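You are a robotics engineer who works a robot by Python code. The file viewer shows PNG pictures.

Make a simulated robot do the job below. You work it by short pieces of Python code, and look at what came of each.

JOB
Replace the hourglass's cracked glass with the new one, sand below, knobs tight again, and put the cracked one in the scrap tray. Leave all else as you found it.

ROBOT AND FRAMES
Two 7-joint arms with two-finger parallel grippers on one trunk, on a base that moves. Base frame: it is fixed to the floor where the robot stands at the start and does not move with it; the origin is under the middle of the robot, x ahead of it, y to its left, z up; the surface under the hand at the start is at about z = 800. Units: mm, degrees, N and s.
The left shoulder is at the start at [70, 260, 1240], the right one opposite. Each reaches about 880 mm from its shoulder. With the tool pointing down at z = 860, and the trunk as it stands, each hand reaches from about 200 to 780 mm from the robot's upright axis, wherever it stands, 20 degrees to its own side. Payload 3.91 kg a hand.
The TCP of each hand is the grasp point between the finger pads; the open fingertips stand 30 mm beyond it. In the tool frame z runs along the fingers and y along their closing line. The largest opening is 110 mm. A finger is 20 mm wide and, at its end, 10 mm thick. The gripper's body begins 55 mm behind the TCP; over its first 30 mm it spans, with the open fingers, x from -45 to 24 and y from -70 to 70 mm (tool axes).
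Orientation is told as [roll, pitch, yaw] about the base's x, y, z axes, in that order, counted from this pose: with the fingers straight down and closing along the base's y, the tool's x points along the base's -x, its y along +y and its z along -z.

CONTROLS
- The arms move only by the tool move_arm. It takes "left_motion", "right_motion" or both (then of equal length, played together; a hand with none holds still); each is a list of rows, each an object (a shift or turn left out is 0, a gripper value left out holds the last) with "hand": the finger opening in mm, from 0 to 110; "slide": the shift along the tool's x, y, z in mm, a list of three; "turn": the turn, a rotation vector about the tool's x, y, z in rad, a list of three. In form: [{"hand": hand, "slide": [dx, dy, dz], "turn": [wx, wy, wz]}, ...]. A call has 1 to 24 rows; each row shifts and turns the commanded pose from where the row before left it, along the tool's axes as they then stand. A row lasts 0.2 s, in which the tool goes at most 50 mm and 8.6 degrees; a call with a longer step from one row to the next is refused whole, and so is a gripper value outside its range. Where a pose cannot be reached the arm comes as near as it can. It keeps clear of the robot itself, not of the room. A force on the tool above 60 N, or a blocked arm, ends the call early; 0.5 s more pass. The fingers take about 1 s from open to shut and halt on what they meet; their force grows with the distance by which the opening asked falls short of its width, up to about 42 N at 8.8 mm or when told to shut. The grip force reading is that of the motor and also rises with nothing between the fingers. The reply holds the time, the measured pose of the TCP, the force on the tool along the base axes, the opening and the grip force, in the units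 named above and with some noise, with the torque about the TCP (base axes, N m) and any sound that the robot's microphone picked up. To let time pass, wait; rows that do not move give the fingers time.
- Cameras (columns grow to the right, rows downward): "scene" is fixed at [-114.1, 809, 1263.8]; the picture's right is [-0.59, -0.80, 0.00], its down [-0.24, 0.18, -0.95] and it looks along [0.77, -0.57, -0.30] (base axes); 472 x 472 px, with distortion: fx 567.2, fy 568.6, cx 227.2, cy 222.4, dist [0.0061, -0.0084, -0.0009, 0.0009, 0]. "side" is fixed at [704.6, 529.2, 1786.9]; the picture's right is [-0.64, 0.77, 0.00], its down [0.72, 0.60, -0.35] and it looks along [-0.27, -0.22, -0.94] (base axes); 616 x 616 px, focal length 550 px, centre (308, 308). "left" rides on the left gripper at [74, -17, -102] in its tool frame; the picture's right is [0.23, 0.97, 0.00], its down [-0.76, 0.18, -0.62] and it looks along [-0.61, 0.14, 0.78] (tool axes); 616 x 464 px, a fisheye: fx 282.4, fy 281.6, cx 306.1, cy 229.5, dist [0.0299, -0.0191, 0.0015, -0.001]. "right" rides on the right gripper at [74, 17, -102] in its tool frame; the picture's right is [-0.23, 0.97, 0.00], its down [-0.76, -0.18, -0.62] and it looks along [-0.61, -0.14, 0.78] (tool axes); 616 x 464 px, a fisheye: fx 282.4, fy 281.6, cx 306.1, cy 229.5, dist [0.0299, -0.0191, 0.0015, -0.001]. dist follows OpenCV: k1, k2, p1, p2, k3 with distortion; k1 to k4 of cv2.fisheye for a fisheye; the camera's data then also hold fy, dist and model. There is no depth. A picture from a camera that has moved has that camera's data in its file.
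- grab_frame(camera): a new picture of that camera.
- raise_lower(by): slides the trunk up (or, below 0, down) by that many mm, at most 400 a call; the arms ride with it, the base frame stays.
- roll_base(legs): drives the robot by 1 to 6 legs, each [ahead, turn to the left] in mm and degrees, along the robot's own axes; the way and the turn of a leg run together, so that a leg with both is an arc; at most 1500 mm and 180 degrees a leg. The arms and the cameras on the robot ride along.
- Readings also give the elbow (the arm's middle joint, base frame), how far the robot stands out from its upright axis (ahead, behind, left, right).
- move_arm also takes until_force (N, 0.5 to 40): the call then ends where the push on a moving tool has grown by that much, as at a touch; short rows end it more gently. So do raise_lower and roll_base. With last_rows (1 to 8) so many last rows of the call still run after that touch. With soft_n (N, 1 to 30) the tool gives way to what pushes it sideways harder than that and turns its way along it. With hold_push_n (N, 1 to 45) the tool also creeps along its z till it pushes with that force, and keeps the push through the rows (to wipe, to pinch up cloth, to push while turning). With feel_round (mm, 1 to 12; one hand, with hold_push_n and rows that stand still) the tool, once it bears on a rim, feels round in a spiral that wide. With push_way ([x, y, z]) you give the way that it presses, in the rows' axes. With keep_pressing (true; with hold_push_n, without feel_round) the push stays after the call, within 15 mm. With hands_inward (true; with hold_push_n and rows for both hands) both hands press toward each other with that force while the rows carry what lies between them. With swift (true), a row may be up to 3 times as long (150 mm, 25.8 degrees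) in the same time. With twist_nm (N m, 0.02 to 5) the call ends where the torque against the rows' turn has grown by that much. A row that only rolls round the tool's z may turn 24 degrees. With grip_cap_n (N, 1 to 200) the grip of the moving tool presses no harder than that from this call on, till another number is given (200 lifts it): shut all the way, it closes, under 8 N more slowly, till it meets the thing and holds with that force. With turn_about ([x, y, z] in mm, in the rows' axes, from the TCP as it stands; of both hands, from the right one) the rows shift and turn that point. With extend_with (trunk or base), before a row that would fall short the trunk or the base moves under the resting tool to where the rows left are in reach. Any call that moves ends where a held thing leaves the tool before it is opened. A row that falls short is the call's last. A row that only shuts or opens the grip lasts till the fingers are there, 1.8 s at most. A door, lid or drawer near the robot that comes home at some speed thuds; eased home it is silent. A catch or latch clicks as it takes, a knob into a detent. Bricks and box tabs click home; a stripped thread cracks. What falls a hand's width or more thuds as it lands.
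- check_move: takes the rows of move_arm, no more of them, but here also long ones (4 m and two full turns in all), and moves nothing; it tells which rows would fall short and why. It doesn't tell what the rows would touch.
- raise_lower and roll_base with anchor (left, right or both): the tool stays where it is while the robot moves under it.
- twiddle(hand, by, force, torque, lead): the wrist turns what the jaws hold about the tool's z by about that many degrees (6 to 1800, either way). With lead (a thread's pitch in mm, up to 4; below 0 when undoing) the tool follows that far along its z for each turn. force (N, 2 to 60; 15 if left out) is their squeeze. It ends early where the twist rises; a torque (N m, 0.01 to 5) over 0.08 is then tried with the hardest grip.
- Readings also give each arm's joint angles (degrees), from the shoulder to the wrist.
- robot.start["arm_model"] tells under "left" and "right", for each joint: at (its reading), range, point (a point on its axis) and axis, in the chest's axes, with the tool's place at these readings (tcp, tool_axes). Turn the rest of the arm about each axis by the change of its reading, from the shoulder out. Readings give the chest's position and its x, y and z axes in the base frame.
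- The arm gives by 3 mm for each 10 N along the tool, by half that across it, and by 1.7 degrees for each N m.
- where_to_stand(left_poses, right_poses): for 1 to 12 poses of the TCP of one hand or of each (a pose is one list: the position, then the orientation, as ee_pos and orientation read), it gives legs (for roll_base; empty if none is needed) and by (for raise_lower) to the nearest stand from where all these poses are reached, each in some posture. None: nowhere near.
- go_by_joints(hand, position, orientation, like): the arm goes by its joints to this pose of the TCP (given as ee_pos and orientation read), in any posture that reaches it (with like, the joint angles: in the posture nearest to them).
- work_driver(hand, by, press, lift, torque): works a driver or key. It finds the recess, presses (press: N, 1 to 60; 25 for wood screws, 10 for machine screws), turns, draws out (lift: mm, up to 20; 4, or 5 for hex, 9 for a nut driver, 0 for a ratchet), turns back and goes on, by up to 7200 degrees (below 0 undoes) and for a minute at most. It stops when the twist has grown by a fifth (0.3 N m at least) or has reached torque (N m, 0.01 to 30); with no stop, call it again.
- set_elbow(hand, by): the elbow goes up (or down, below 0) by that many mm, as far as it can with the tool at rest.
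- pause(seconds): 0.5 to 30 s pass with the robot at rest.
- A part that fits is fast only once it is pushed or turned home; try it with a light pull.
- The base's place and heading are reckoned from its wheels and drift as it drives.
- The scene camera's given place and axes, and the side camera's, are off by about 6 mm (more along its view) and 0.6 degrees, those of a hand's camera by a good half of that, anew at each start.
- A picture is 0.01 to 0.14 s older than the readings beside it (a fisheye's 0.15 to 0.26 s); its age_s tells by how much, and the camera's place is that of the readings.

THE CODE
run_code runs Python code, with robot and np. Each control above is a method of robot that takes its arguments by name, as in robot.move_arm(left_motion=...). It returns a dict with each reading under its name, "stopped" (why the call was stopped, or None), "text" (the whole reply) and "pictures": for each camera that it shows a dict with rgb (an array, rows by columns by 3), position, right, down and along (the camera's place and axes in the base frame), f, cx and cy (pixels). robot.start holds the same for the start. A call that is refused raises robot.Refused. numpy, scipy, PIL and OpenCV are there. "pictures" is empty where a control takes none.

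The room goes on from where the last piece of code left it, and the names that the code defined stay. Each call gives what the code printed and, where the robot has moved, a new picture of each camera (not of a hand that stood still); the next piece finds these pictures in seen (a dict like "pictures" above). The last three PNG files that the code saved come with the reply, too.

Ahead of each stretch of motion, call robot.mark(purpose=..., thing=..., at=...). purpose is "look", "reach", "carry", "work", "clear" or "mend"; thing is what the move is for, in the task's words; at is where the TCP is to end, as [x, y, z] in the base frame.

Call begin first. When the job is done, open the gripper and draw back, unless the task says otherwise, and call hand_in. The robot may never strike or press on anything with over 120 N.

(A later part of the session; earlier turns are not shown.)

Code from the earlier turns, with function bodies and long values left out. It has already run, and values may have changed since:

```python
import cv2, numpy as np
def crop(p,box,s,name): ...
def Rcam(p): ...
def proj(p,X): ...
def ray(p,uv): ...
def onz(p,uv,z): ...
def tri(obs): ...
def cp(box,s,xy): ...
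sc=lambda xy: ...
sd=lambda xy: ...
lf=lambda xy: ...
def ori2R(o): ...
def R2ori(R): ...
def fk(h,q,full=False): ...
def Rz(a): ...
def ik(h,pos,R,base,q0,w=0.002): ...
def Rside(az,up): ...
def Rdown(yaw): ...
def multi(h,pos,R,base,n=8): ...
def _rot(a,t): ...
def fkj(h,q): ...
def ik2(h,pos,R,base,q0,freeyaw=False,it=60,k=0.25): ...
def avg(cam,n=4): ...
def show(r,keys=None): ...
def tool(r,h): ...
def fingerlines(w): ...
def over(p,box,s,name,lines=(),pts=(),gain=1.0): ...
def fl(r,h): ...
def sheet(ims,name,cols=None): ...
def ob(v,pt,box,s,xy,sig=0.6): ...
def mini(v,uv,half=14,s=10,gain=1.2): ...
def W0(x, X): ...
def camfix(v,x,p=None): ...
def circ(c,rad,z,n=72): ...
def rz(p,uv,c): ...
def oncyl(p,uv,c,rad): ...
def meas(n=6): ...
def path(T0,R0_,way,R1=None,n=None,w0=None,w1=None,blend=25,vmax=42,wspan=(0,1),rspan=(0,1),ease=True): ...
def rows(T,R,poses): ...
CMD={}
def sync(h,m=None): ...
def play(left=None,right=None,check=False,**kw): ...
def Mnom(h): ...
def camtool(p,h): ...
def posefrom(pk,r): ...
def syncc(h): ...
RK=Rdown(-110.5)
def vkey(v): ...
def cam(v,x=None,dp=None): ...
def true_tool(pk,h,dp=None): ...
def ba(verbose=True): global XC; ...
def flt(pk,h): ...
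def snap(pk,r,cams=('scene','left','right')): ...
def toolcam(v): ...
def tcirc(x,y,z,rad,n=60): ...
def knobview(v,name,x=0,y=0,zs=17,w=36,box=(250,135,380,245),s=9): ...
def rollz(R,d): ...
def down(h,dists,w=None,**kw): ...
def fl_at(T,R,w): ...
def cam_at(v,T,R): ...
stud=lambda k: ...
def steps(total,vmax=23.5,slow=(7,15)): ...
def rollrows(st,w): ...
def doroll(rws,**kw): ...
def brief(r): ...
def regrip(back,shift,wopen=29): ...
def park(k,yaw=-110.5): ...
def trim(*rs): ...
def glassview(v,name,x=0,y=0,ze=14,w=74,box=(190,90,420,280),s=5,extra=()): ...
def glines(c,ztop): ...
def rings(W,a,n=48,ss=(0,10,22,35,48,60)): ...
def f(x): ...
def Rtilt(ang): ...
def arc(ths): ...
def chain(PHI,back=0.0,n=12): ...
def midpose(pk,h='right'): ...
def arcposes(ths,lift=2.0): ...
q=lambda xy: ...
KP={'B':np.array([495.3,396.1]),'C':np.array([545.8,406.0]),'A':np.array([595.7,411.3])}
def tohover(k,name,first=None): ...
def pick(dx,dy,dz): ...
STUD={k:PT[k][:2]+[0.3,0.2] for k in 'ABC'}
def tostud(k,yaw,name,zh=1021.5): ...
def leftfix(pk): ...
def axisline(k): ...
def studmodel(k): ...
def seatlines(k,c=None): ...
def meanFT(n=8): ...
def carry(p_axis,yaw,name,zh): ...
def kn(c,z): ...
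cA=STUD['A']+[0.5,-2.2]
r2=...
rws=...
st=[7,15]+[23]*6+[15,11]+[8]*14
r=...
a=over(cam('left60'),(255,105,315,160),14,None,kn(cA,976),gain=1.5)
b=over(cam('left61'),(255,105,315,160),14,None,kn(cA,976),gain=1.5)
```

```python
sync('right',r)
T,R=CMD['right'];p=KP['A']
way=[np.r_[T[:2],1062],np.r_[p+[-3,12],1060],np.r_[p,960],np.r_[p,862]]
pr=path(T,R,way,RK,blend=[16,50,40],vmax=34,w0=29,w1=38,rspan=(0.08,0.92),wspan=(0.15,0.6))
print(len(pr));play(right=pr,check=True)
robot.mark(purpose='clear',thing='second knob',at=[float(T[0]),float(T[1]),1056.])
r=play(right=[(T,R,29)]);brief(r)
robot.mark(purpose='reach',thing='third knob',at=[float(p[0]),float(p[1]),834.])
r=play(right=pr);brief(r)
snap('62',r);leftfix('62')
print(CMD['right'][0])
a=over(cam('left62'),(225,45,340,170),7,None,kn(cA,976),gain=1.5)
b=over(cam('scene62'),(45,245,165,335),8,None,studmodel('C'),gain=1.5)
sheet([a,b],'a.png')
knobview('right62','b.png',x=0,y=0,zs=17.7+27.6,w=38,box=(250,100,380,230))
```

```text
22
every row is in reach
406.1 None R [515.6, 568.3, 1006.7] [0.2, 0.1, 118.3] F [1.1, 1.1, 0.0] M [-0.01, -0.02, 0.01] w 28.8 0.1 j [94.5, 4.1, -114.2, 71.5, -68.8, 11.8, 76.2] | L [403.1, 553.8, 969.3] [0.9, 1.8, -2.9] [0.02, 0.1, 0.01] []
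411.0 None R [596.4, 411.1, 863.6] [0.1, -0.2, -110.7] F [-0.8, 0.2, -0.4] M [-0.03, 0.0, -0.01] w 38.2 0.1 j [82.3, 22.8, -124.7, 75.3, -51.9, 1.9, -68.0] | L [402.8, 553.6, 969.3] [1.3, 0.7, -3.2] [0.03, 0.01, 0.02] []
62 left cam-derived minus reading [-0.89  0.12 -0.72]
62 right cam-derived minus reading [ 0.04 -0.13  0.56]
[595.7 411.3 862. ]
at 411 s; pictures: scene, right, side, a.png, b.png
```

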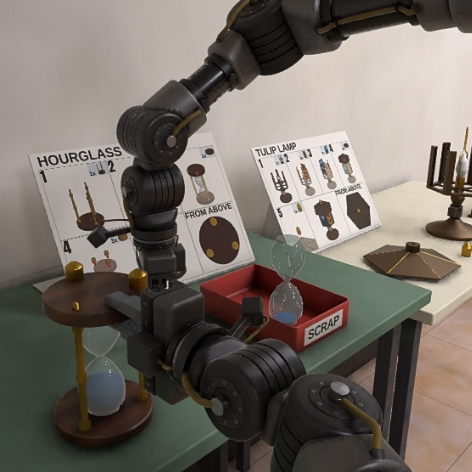

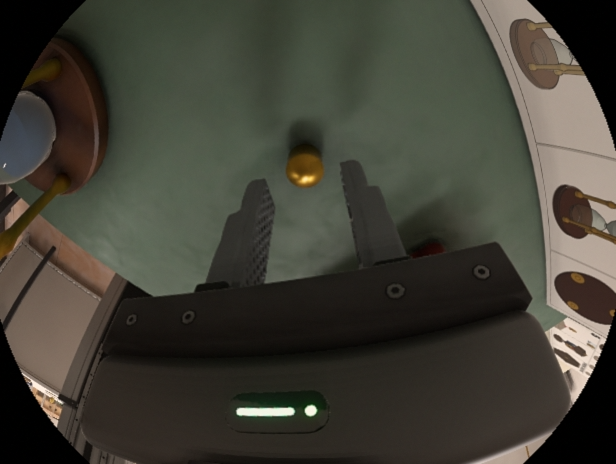

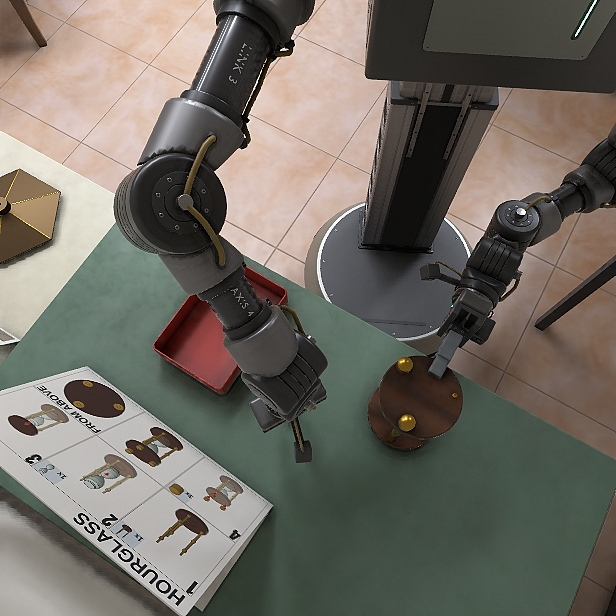

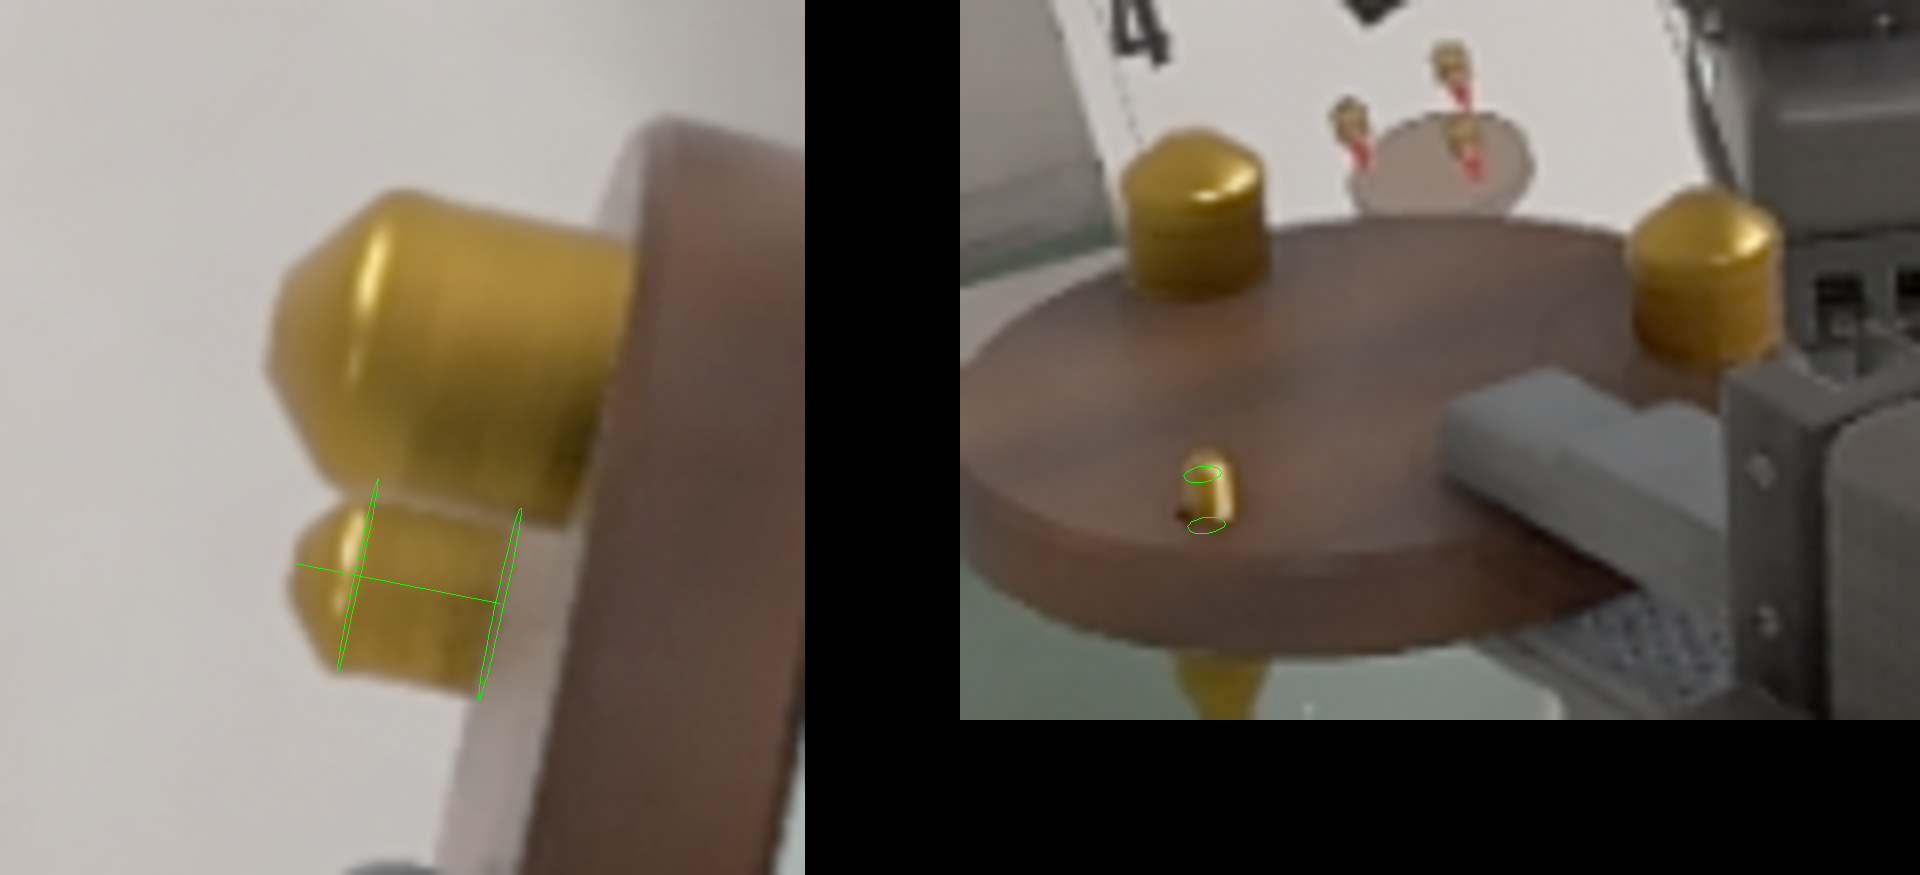

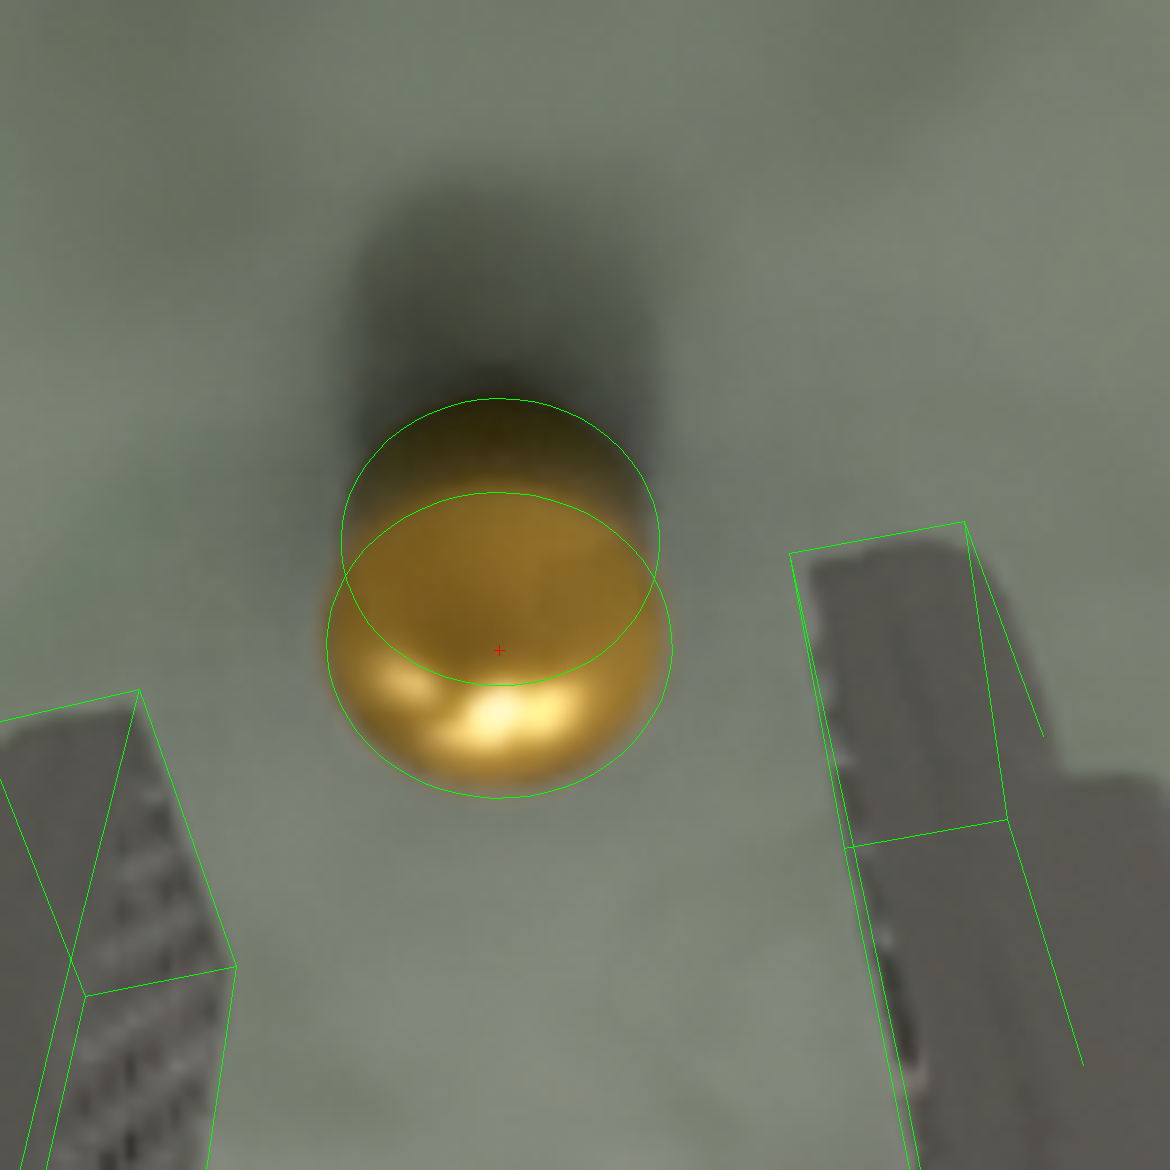

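```python
r=pick(0.7,0.0,29.5)
snap('63',r)
knobview('right63','b.png',x=0,y=0,zs=17.5,w=22)
```

```text
412.6 None R [596.1, 411.0, 833.2] [-0.1, -0.4, -110.7] F [0.3, -0.6, 0.5] M [-0.01, 0.0, 0.0] w 28.0 0.1 j [78.7, 21.0, -125.4, 69.9, -49.7, 2.6, -70.1] | L [402.8, 553.7, 969.3] [0.6, 0.5, -4.1] [0.0, 0.05, 0.04] []
413.7 None R [595.9, 411.2, 832.8] [-0.1, -0.2, -110.6] F [-0.5, 0.3, 0.6] M [0.02, -0.01, 0.01] w 21.6 12.7 j [78.7, 21.1, -125.3, 70.1, -49.5, 2.3, -70.1] | L [402.8, 553.6, 969.3] [0.3, 2.1, -2.9] [0.0, 0.07, 0.08] []
63 left cam-derived minus reading [-0.86  0.19 -0.72]
63 right cam-derived minus reading [-0.22 -0.25  0.64]
at 414 s; pictures: scene, right, side, b.png
```

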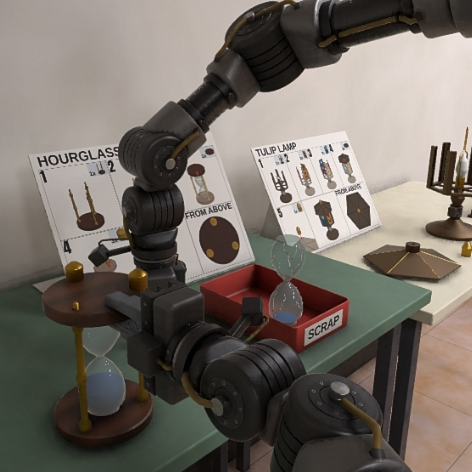

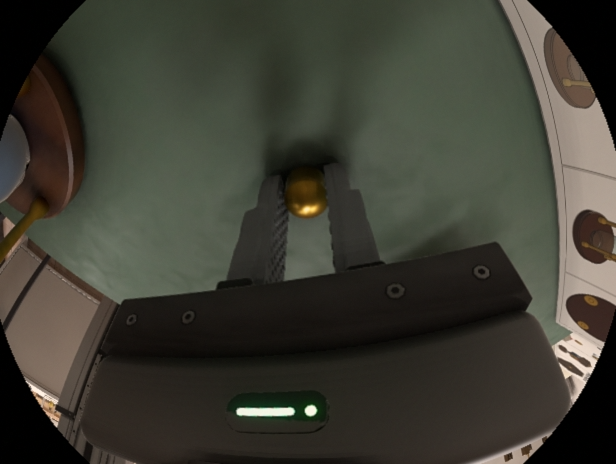

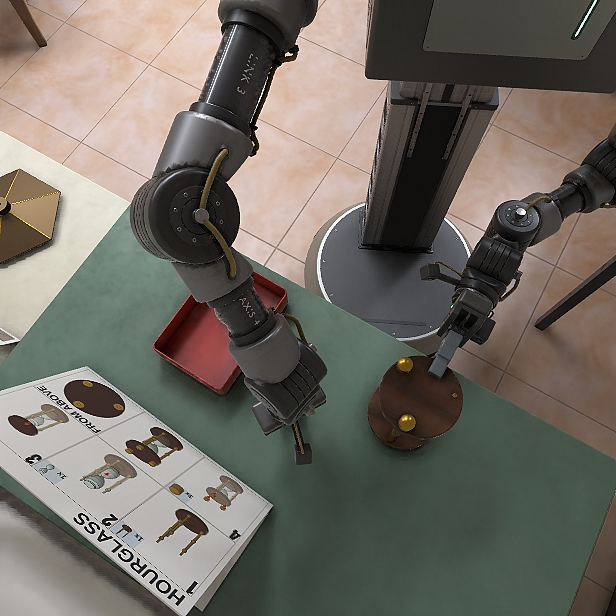

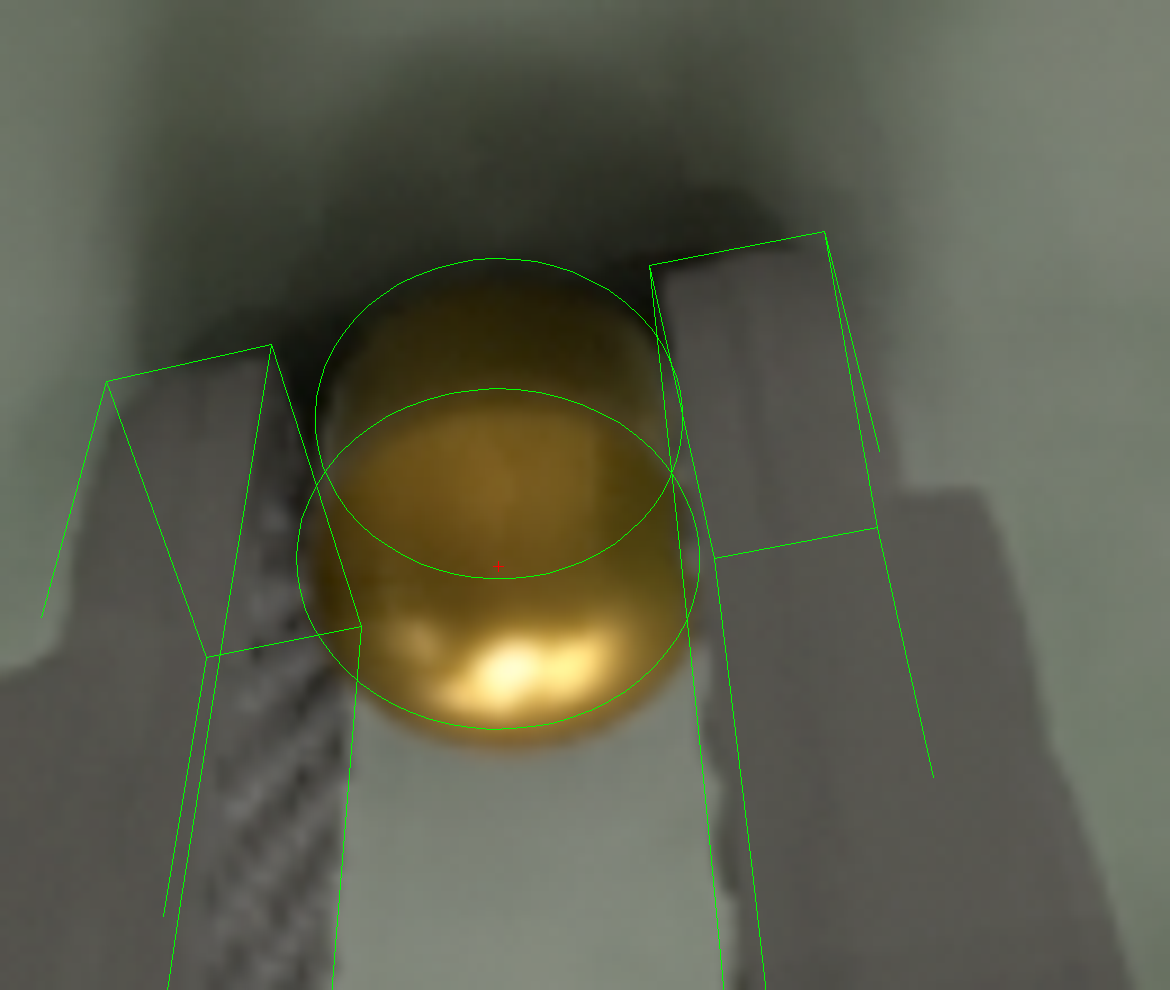

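```python
sync('right',r)
KOFF=np.array([-0.5,0,0]);KZ=32.4
T,R=CMD['right'];R1=Rdown(-18);p=np.array([435.8,597.8])-(R1@KOFF)[:2]
pr=path(T,R,[np.r_[T[:2],1066],np.r_[p,1066],np.r_[p,1034]],R1,blend=[45,18],n=24,w1=0,rspan=(0.33,0.96))
play(right=pr,check=True)
print(max(np.linalg.norm(x['slide']) for x in rows(T,R,pr)),max(np.degrees(np.linalg.norm(x['turn'])) for x in rows(T,R,pr)))
robot.mark(purpose='carry',thing='third knob onto its stud',at=[float(p[0]),float(p[1]),1012.])
r=play(right=pr);brief(r)
snap('64',r)
def studtool(x,y,zt): return [tcirc(x,y,zt-983.7,2.5),tcirc(x,y,zt-976,2.5)]
zt=r['right_ee_pos'][2]+0.7
over(toolcam('right64'),(275,125,340,230),10,'b.png',studtool(-0.5,0,zt)+[tcirc(-0.5,0,32.4,11),tcirc(-0.5,0,16.4,11)],gain=1.6)
over(cam('scene64'),(55,255,105,320),14,'a.png',studmodel('C')+kn(STUD['C'],zt-32.4),gain=1.5)
```

```text
every row is in reach
23.222495506302952 6.999273092683443
419.1 None R [435.7, 599.9, 1034.1] [0.0, -0.3, -18.1] F [1.1, 0.7, -0.4] M [0.01, -0.02, 0.0] w 21.6 12.1 j [103.0, -5.3, -123.8, 81.1, -57.2, 17.6, -128.1] | L [402.7, 553.7, 969.3] [1.2, 0.6, -3.8] [0.0, 0.01, 0.08] []
64 left cam-derived minus reading [-0.87  0.1  -0.71]
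64 right cam-derived minus reading [ 0.96 -1.45  1.9 ]
at 419 s; pictures: scene, right, side, b.png, a.png
```

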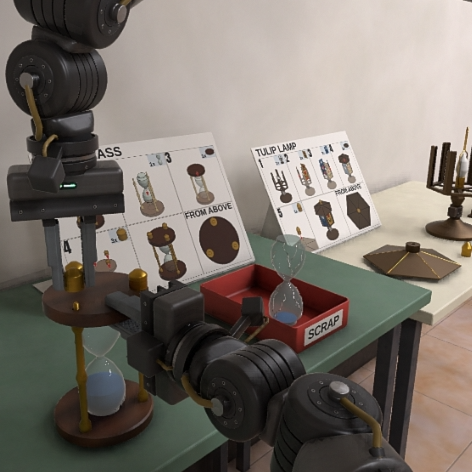

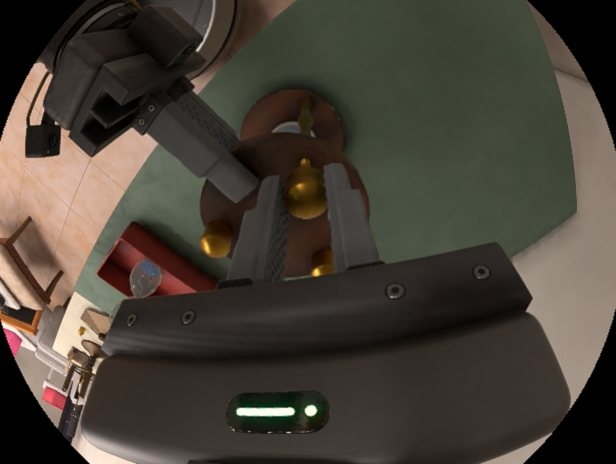

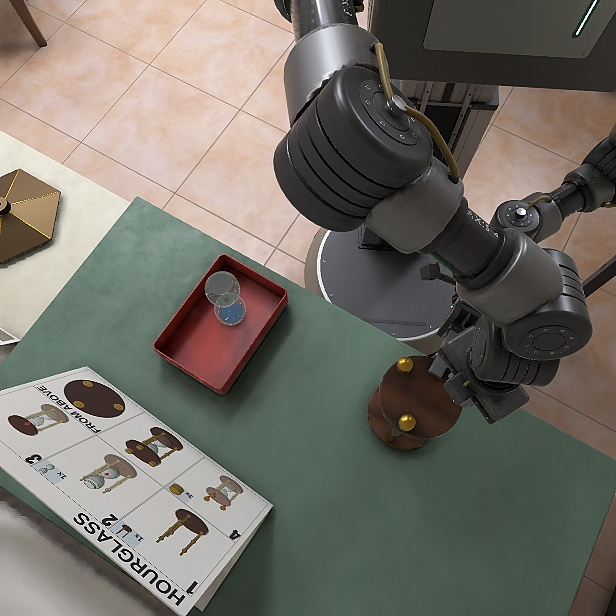

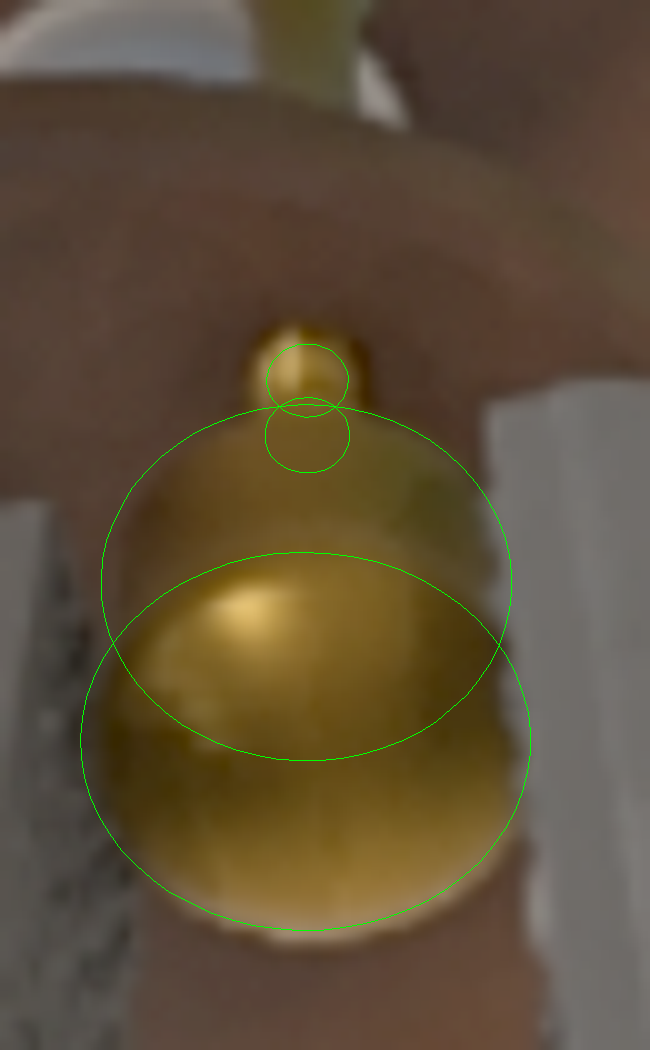

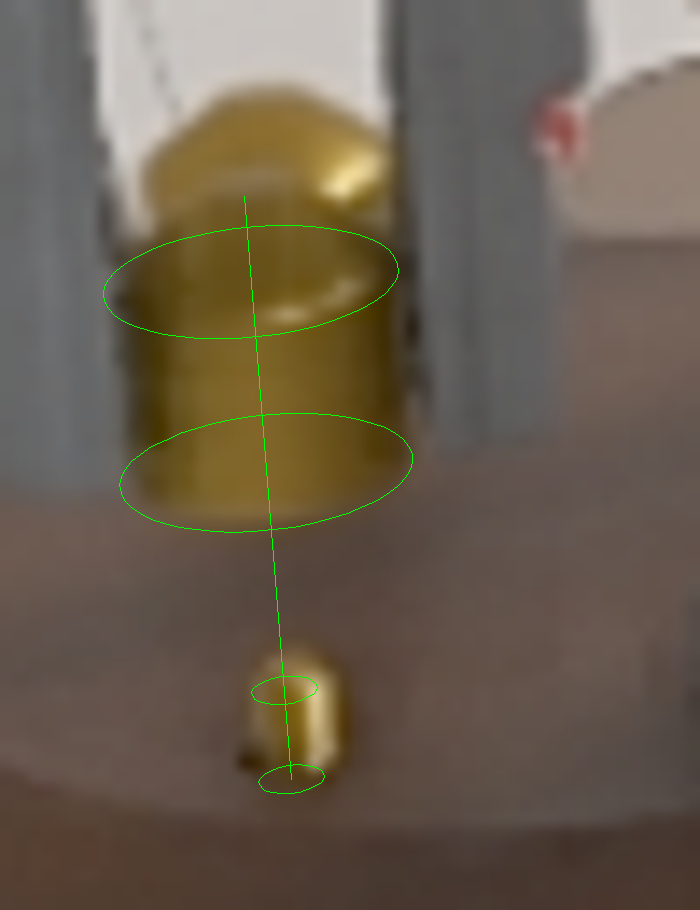

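```python
T,R=CMD['right'];d=R@np.array([0.4,0,0])
r=play(right=[(T+d-[0,0,z],R,None) for z in (3,8,13,16,18,19.5,21,22.2,23.4,24.6,25.8)],until_force=4.0);brief(r)
snap('65',r)
cC=STUD['C']+[-0.2,-0.6]
over(cam('scene65'),(55,265,105,325),14,'a.png',kn(cC,979.3),gain=1.5)
knobview('right65','b.png',x=-0.5,y=0,zs=16.4,w=22)
```

```text
421.4 stopped in row 9 (right hand): the force on the tool changed by as much as was asked; the commanded pose now lies on the row's line, as far along as the tool got R [434.0, 599.9, 1013.0] [-0.1, -0.3, -18.1] F [-1.4, -1.4, 0.1] M [0.0, 0.03, -0.02] w 21.6 12.6 j [100.5, -6.0, -125.0, 79.5, -56.2, 16.4, -128.6] | L [402.7, 553.9, 969.3] [-0.2, 2.4, -3.8] [-0.02, 0.05, 0.06] []
65 left cam-derived minus reading [-0.89  0.11 -0.64]
65 right cam-derived minus reading [0.95 0.06 0.43]
at 421 s; pictures: scene, right, side, a.png, b.png
```

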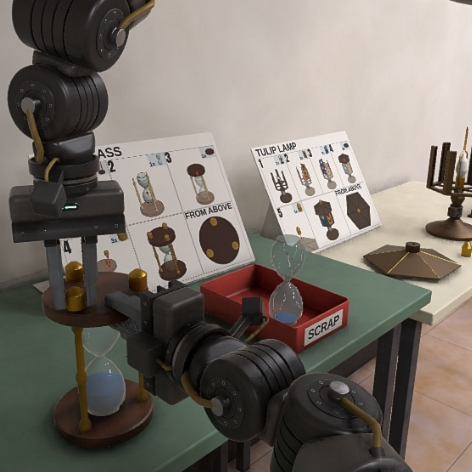

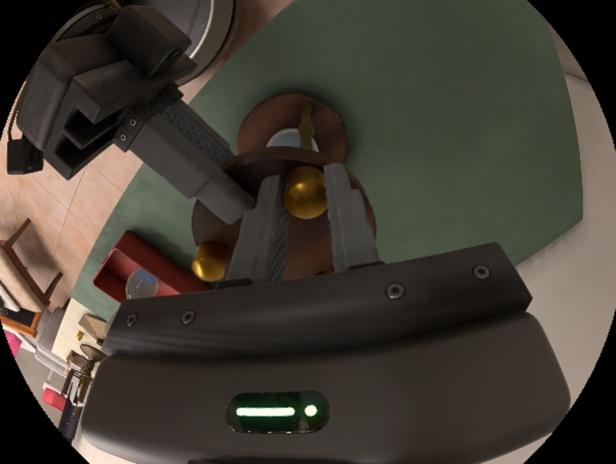

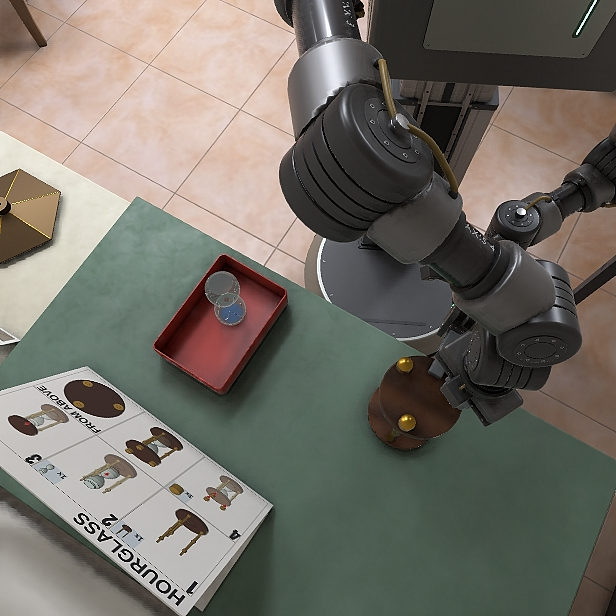

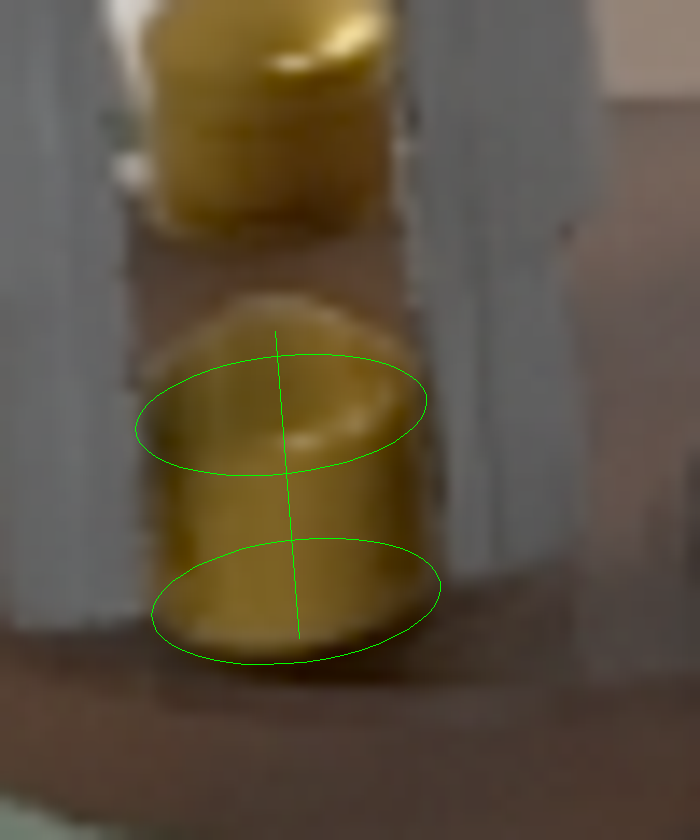

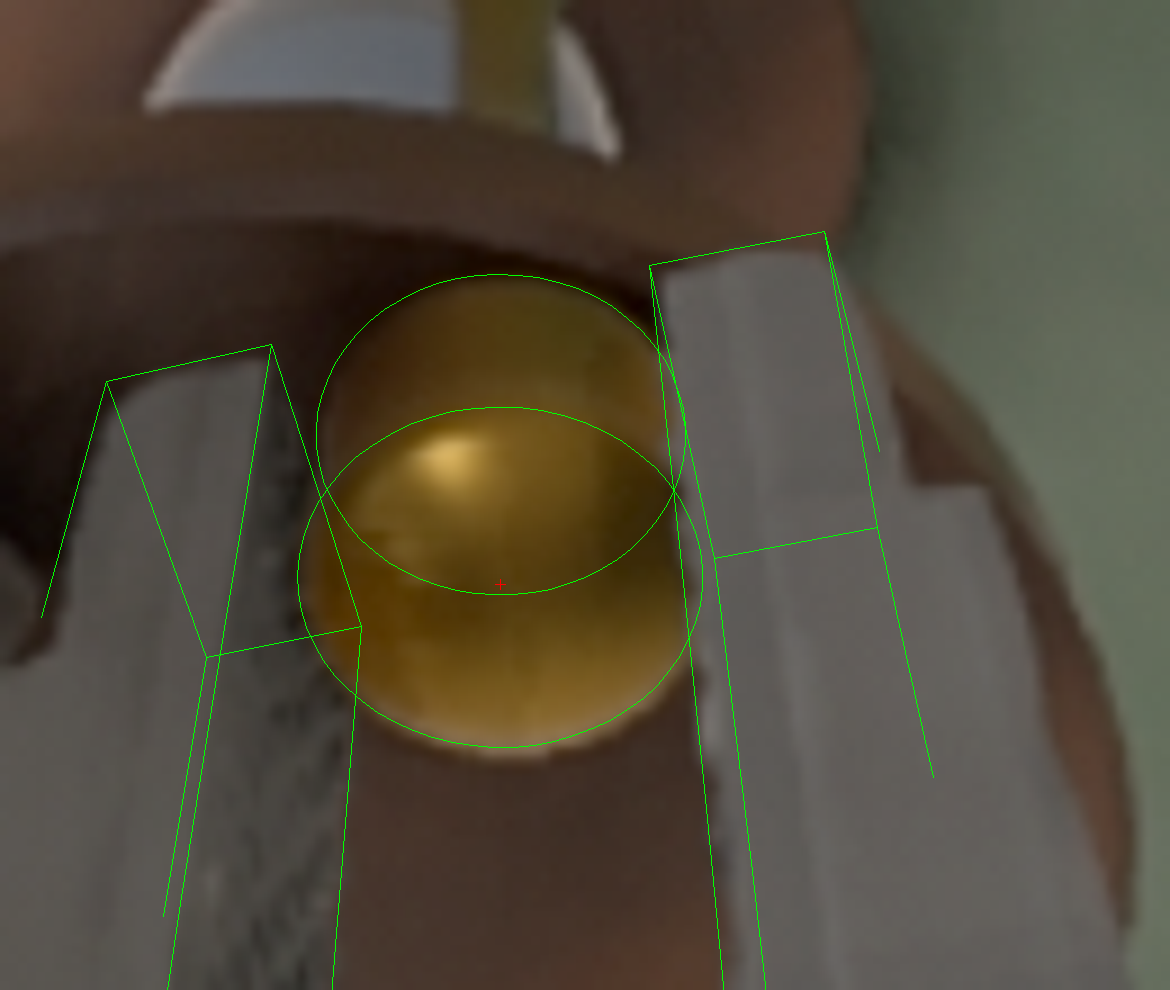

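```python
robot.mark(purpose='work',thing='third knob (screw on)',at=[434.5,599.5,1009.])
r=robot.move_arm(right_motion=rollrows(steps(295),0),turn_about=[-0.5,0,0],hold_push_n=3.5,twist_nm=0.15);brief(r)
snap('66',r)
a=over(cam('scene65'),(55,265,105,325),14,None,kn(cC,979.3),gain=1.5)
b=over(cam('scene66'),(55,265,105,325),14,None,kn(cC,979.3),gain=1.5)
sheet([a,b],'a.png')
knobview('right66','b.png',x=-0.5,y=0,zs=16.4,w=22)
```

```text
425.1 None R [434.1, 598.9, 1012.1] [-0.4, 0.1, 46.4] F [0.9, -2.7, 0.5] M [-0.05, -0.1, 0.06] w 21.4 12.3 j [84.5, -1.4, -94.0, 71.0, -84.9, -4.1, 152.0] | L [401.6, 553.2, 968.7] [-0.2, 1.7, -3.5] [-0.04, 0.0, 0.01] []
66 left cam-derived minus reading [0.39 2.71 1.12]
66 right cam-derived minus reading [ 0.6   0.92 -0.7 ]
at 425 s; pictures: scene, right, side, a.png, b.png
```

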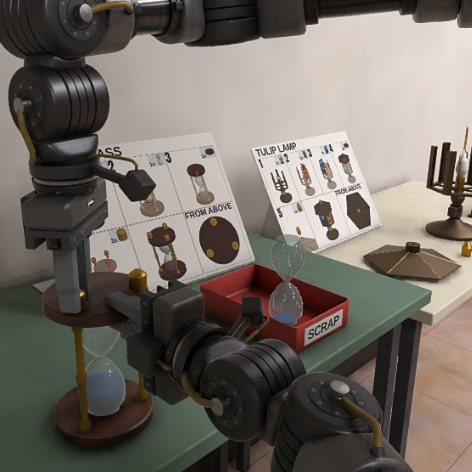

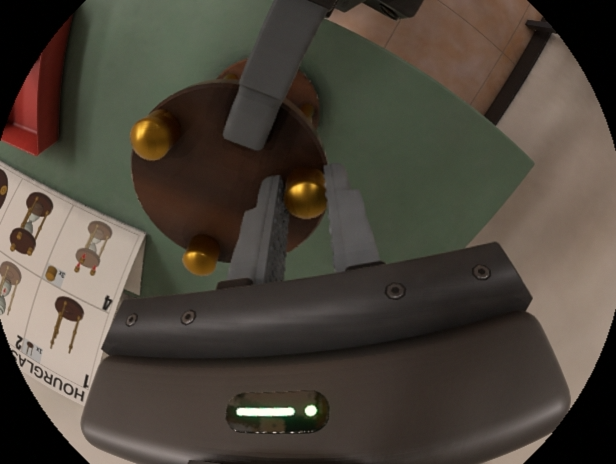

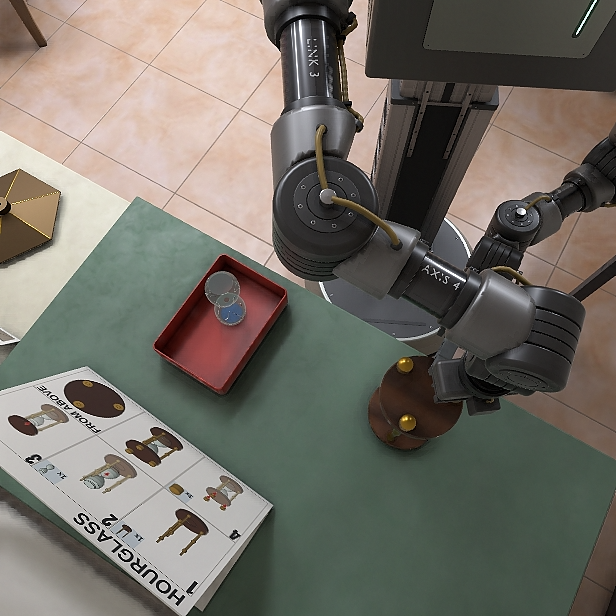

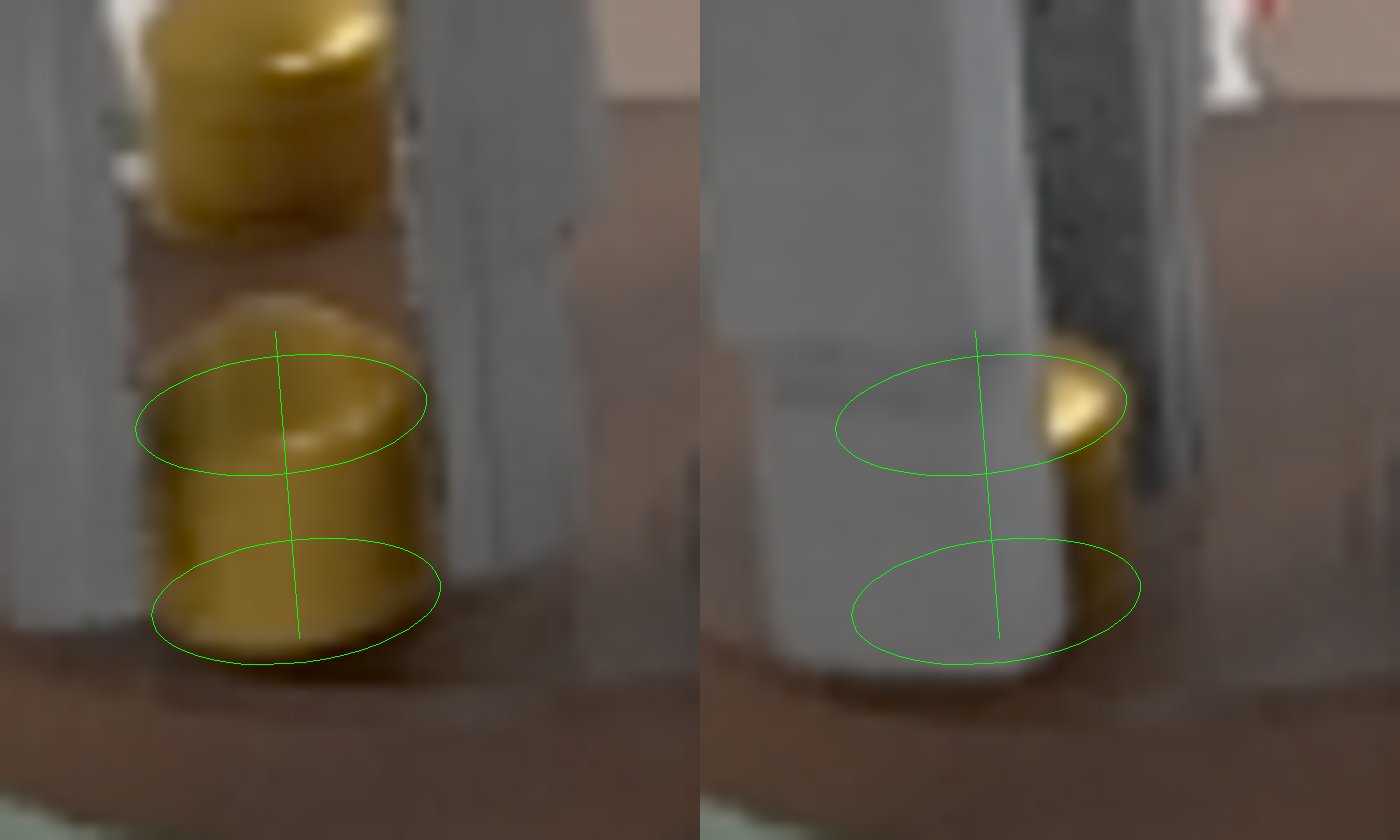

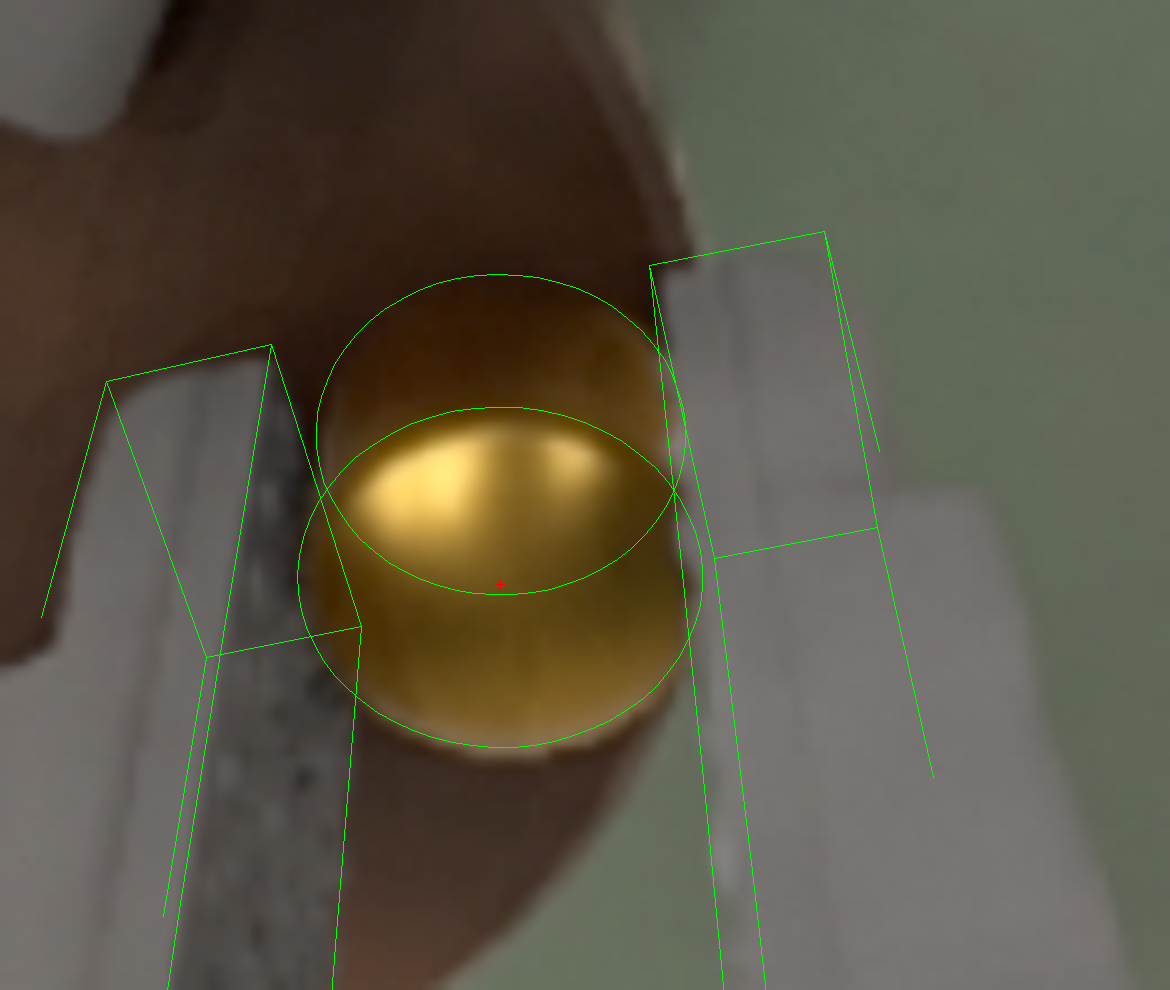

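```python
sync('right',r)
r=regrip(-297,[0.4,0.0,-0.5]);brief(r)
snap('67',r)
r2=doroll(rollrows(steps(297),0),twist_nm=0.15);brief(r2)
if not r2['stopped']:
    d=trim(r,r2);print('trim',d)
    r=regrip(-297,[d[0],d[1],-0.7]);brief(r)
    snap('68',r)
    ims=[over(cam('scene'+k),(55,265,105,325),11,None,kn(cC,979.3),gain=1.5) for k in ('65','67','68')]
    sheet(ims,'a.png')
    knobview('right68','b.png',x=0,y=0,zs=17,w=22)
```

```text
430.1 None R [435.3, 599.6, 1010.4] [0.1, -0.1, -15.8] F [-1.3, -0.1, 0.8] M [0.01, 0.01, -0.03] w 21.8 13.0 j [101.6, -6.5, -127.6, 80.2, -53.1, 17.4, -129.4] | L [401.6, 553.1, 968.7] [1.2, -1.2, -3.5] [-0.02, 0.1, 0.0] []
67 left cam-derived minus reading [0.36 2.63 1.12]
67 right cam-derived minus reading [1.02 0.56 0.24]
433.4 None R [434.6, 599.7, 1010.3] [-0.3, -0.4, 46.6] F [2.1, 3.0, 1.4] M [0.03, 0.05, 0.01] w 21.8 12.3 j [92.1, -2.5, -109.5, 75.5, -71.6, 6.4, 158.2] | L [401.5, 553.9, 968.7] [-2.5, -1.0, -3.6] [0.04, -0.03, 0.08] []
trim [0. 0.]
438.3 None R [434.6, 599.8, 1010.4] [0.1, -0.3, -16.2] F [-0.1, -1.6, 1.1] M [-0.02, 0.01, 0.01] w 21.4 11.9 j [101.1, -6.3, -126.5, 79.9, -54.3, 16.9, -129.7] | L [401.8, 554.2, 968.9] [-1.4, 1.6, -3.5] [0.0, 0.12, 0.04] []
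68 left cam-derived minus reading [-1.39  0.42 -0.33]
68 right cam-derived minus reading [ 0.65  0.4  -0.58]
at 438 s; pictures: scene, right, side, a.png, b.png
```

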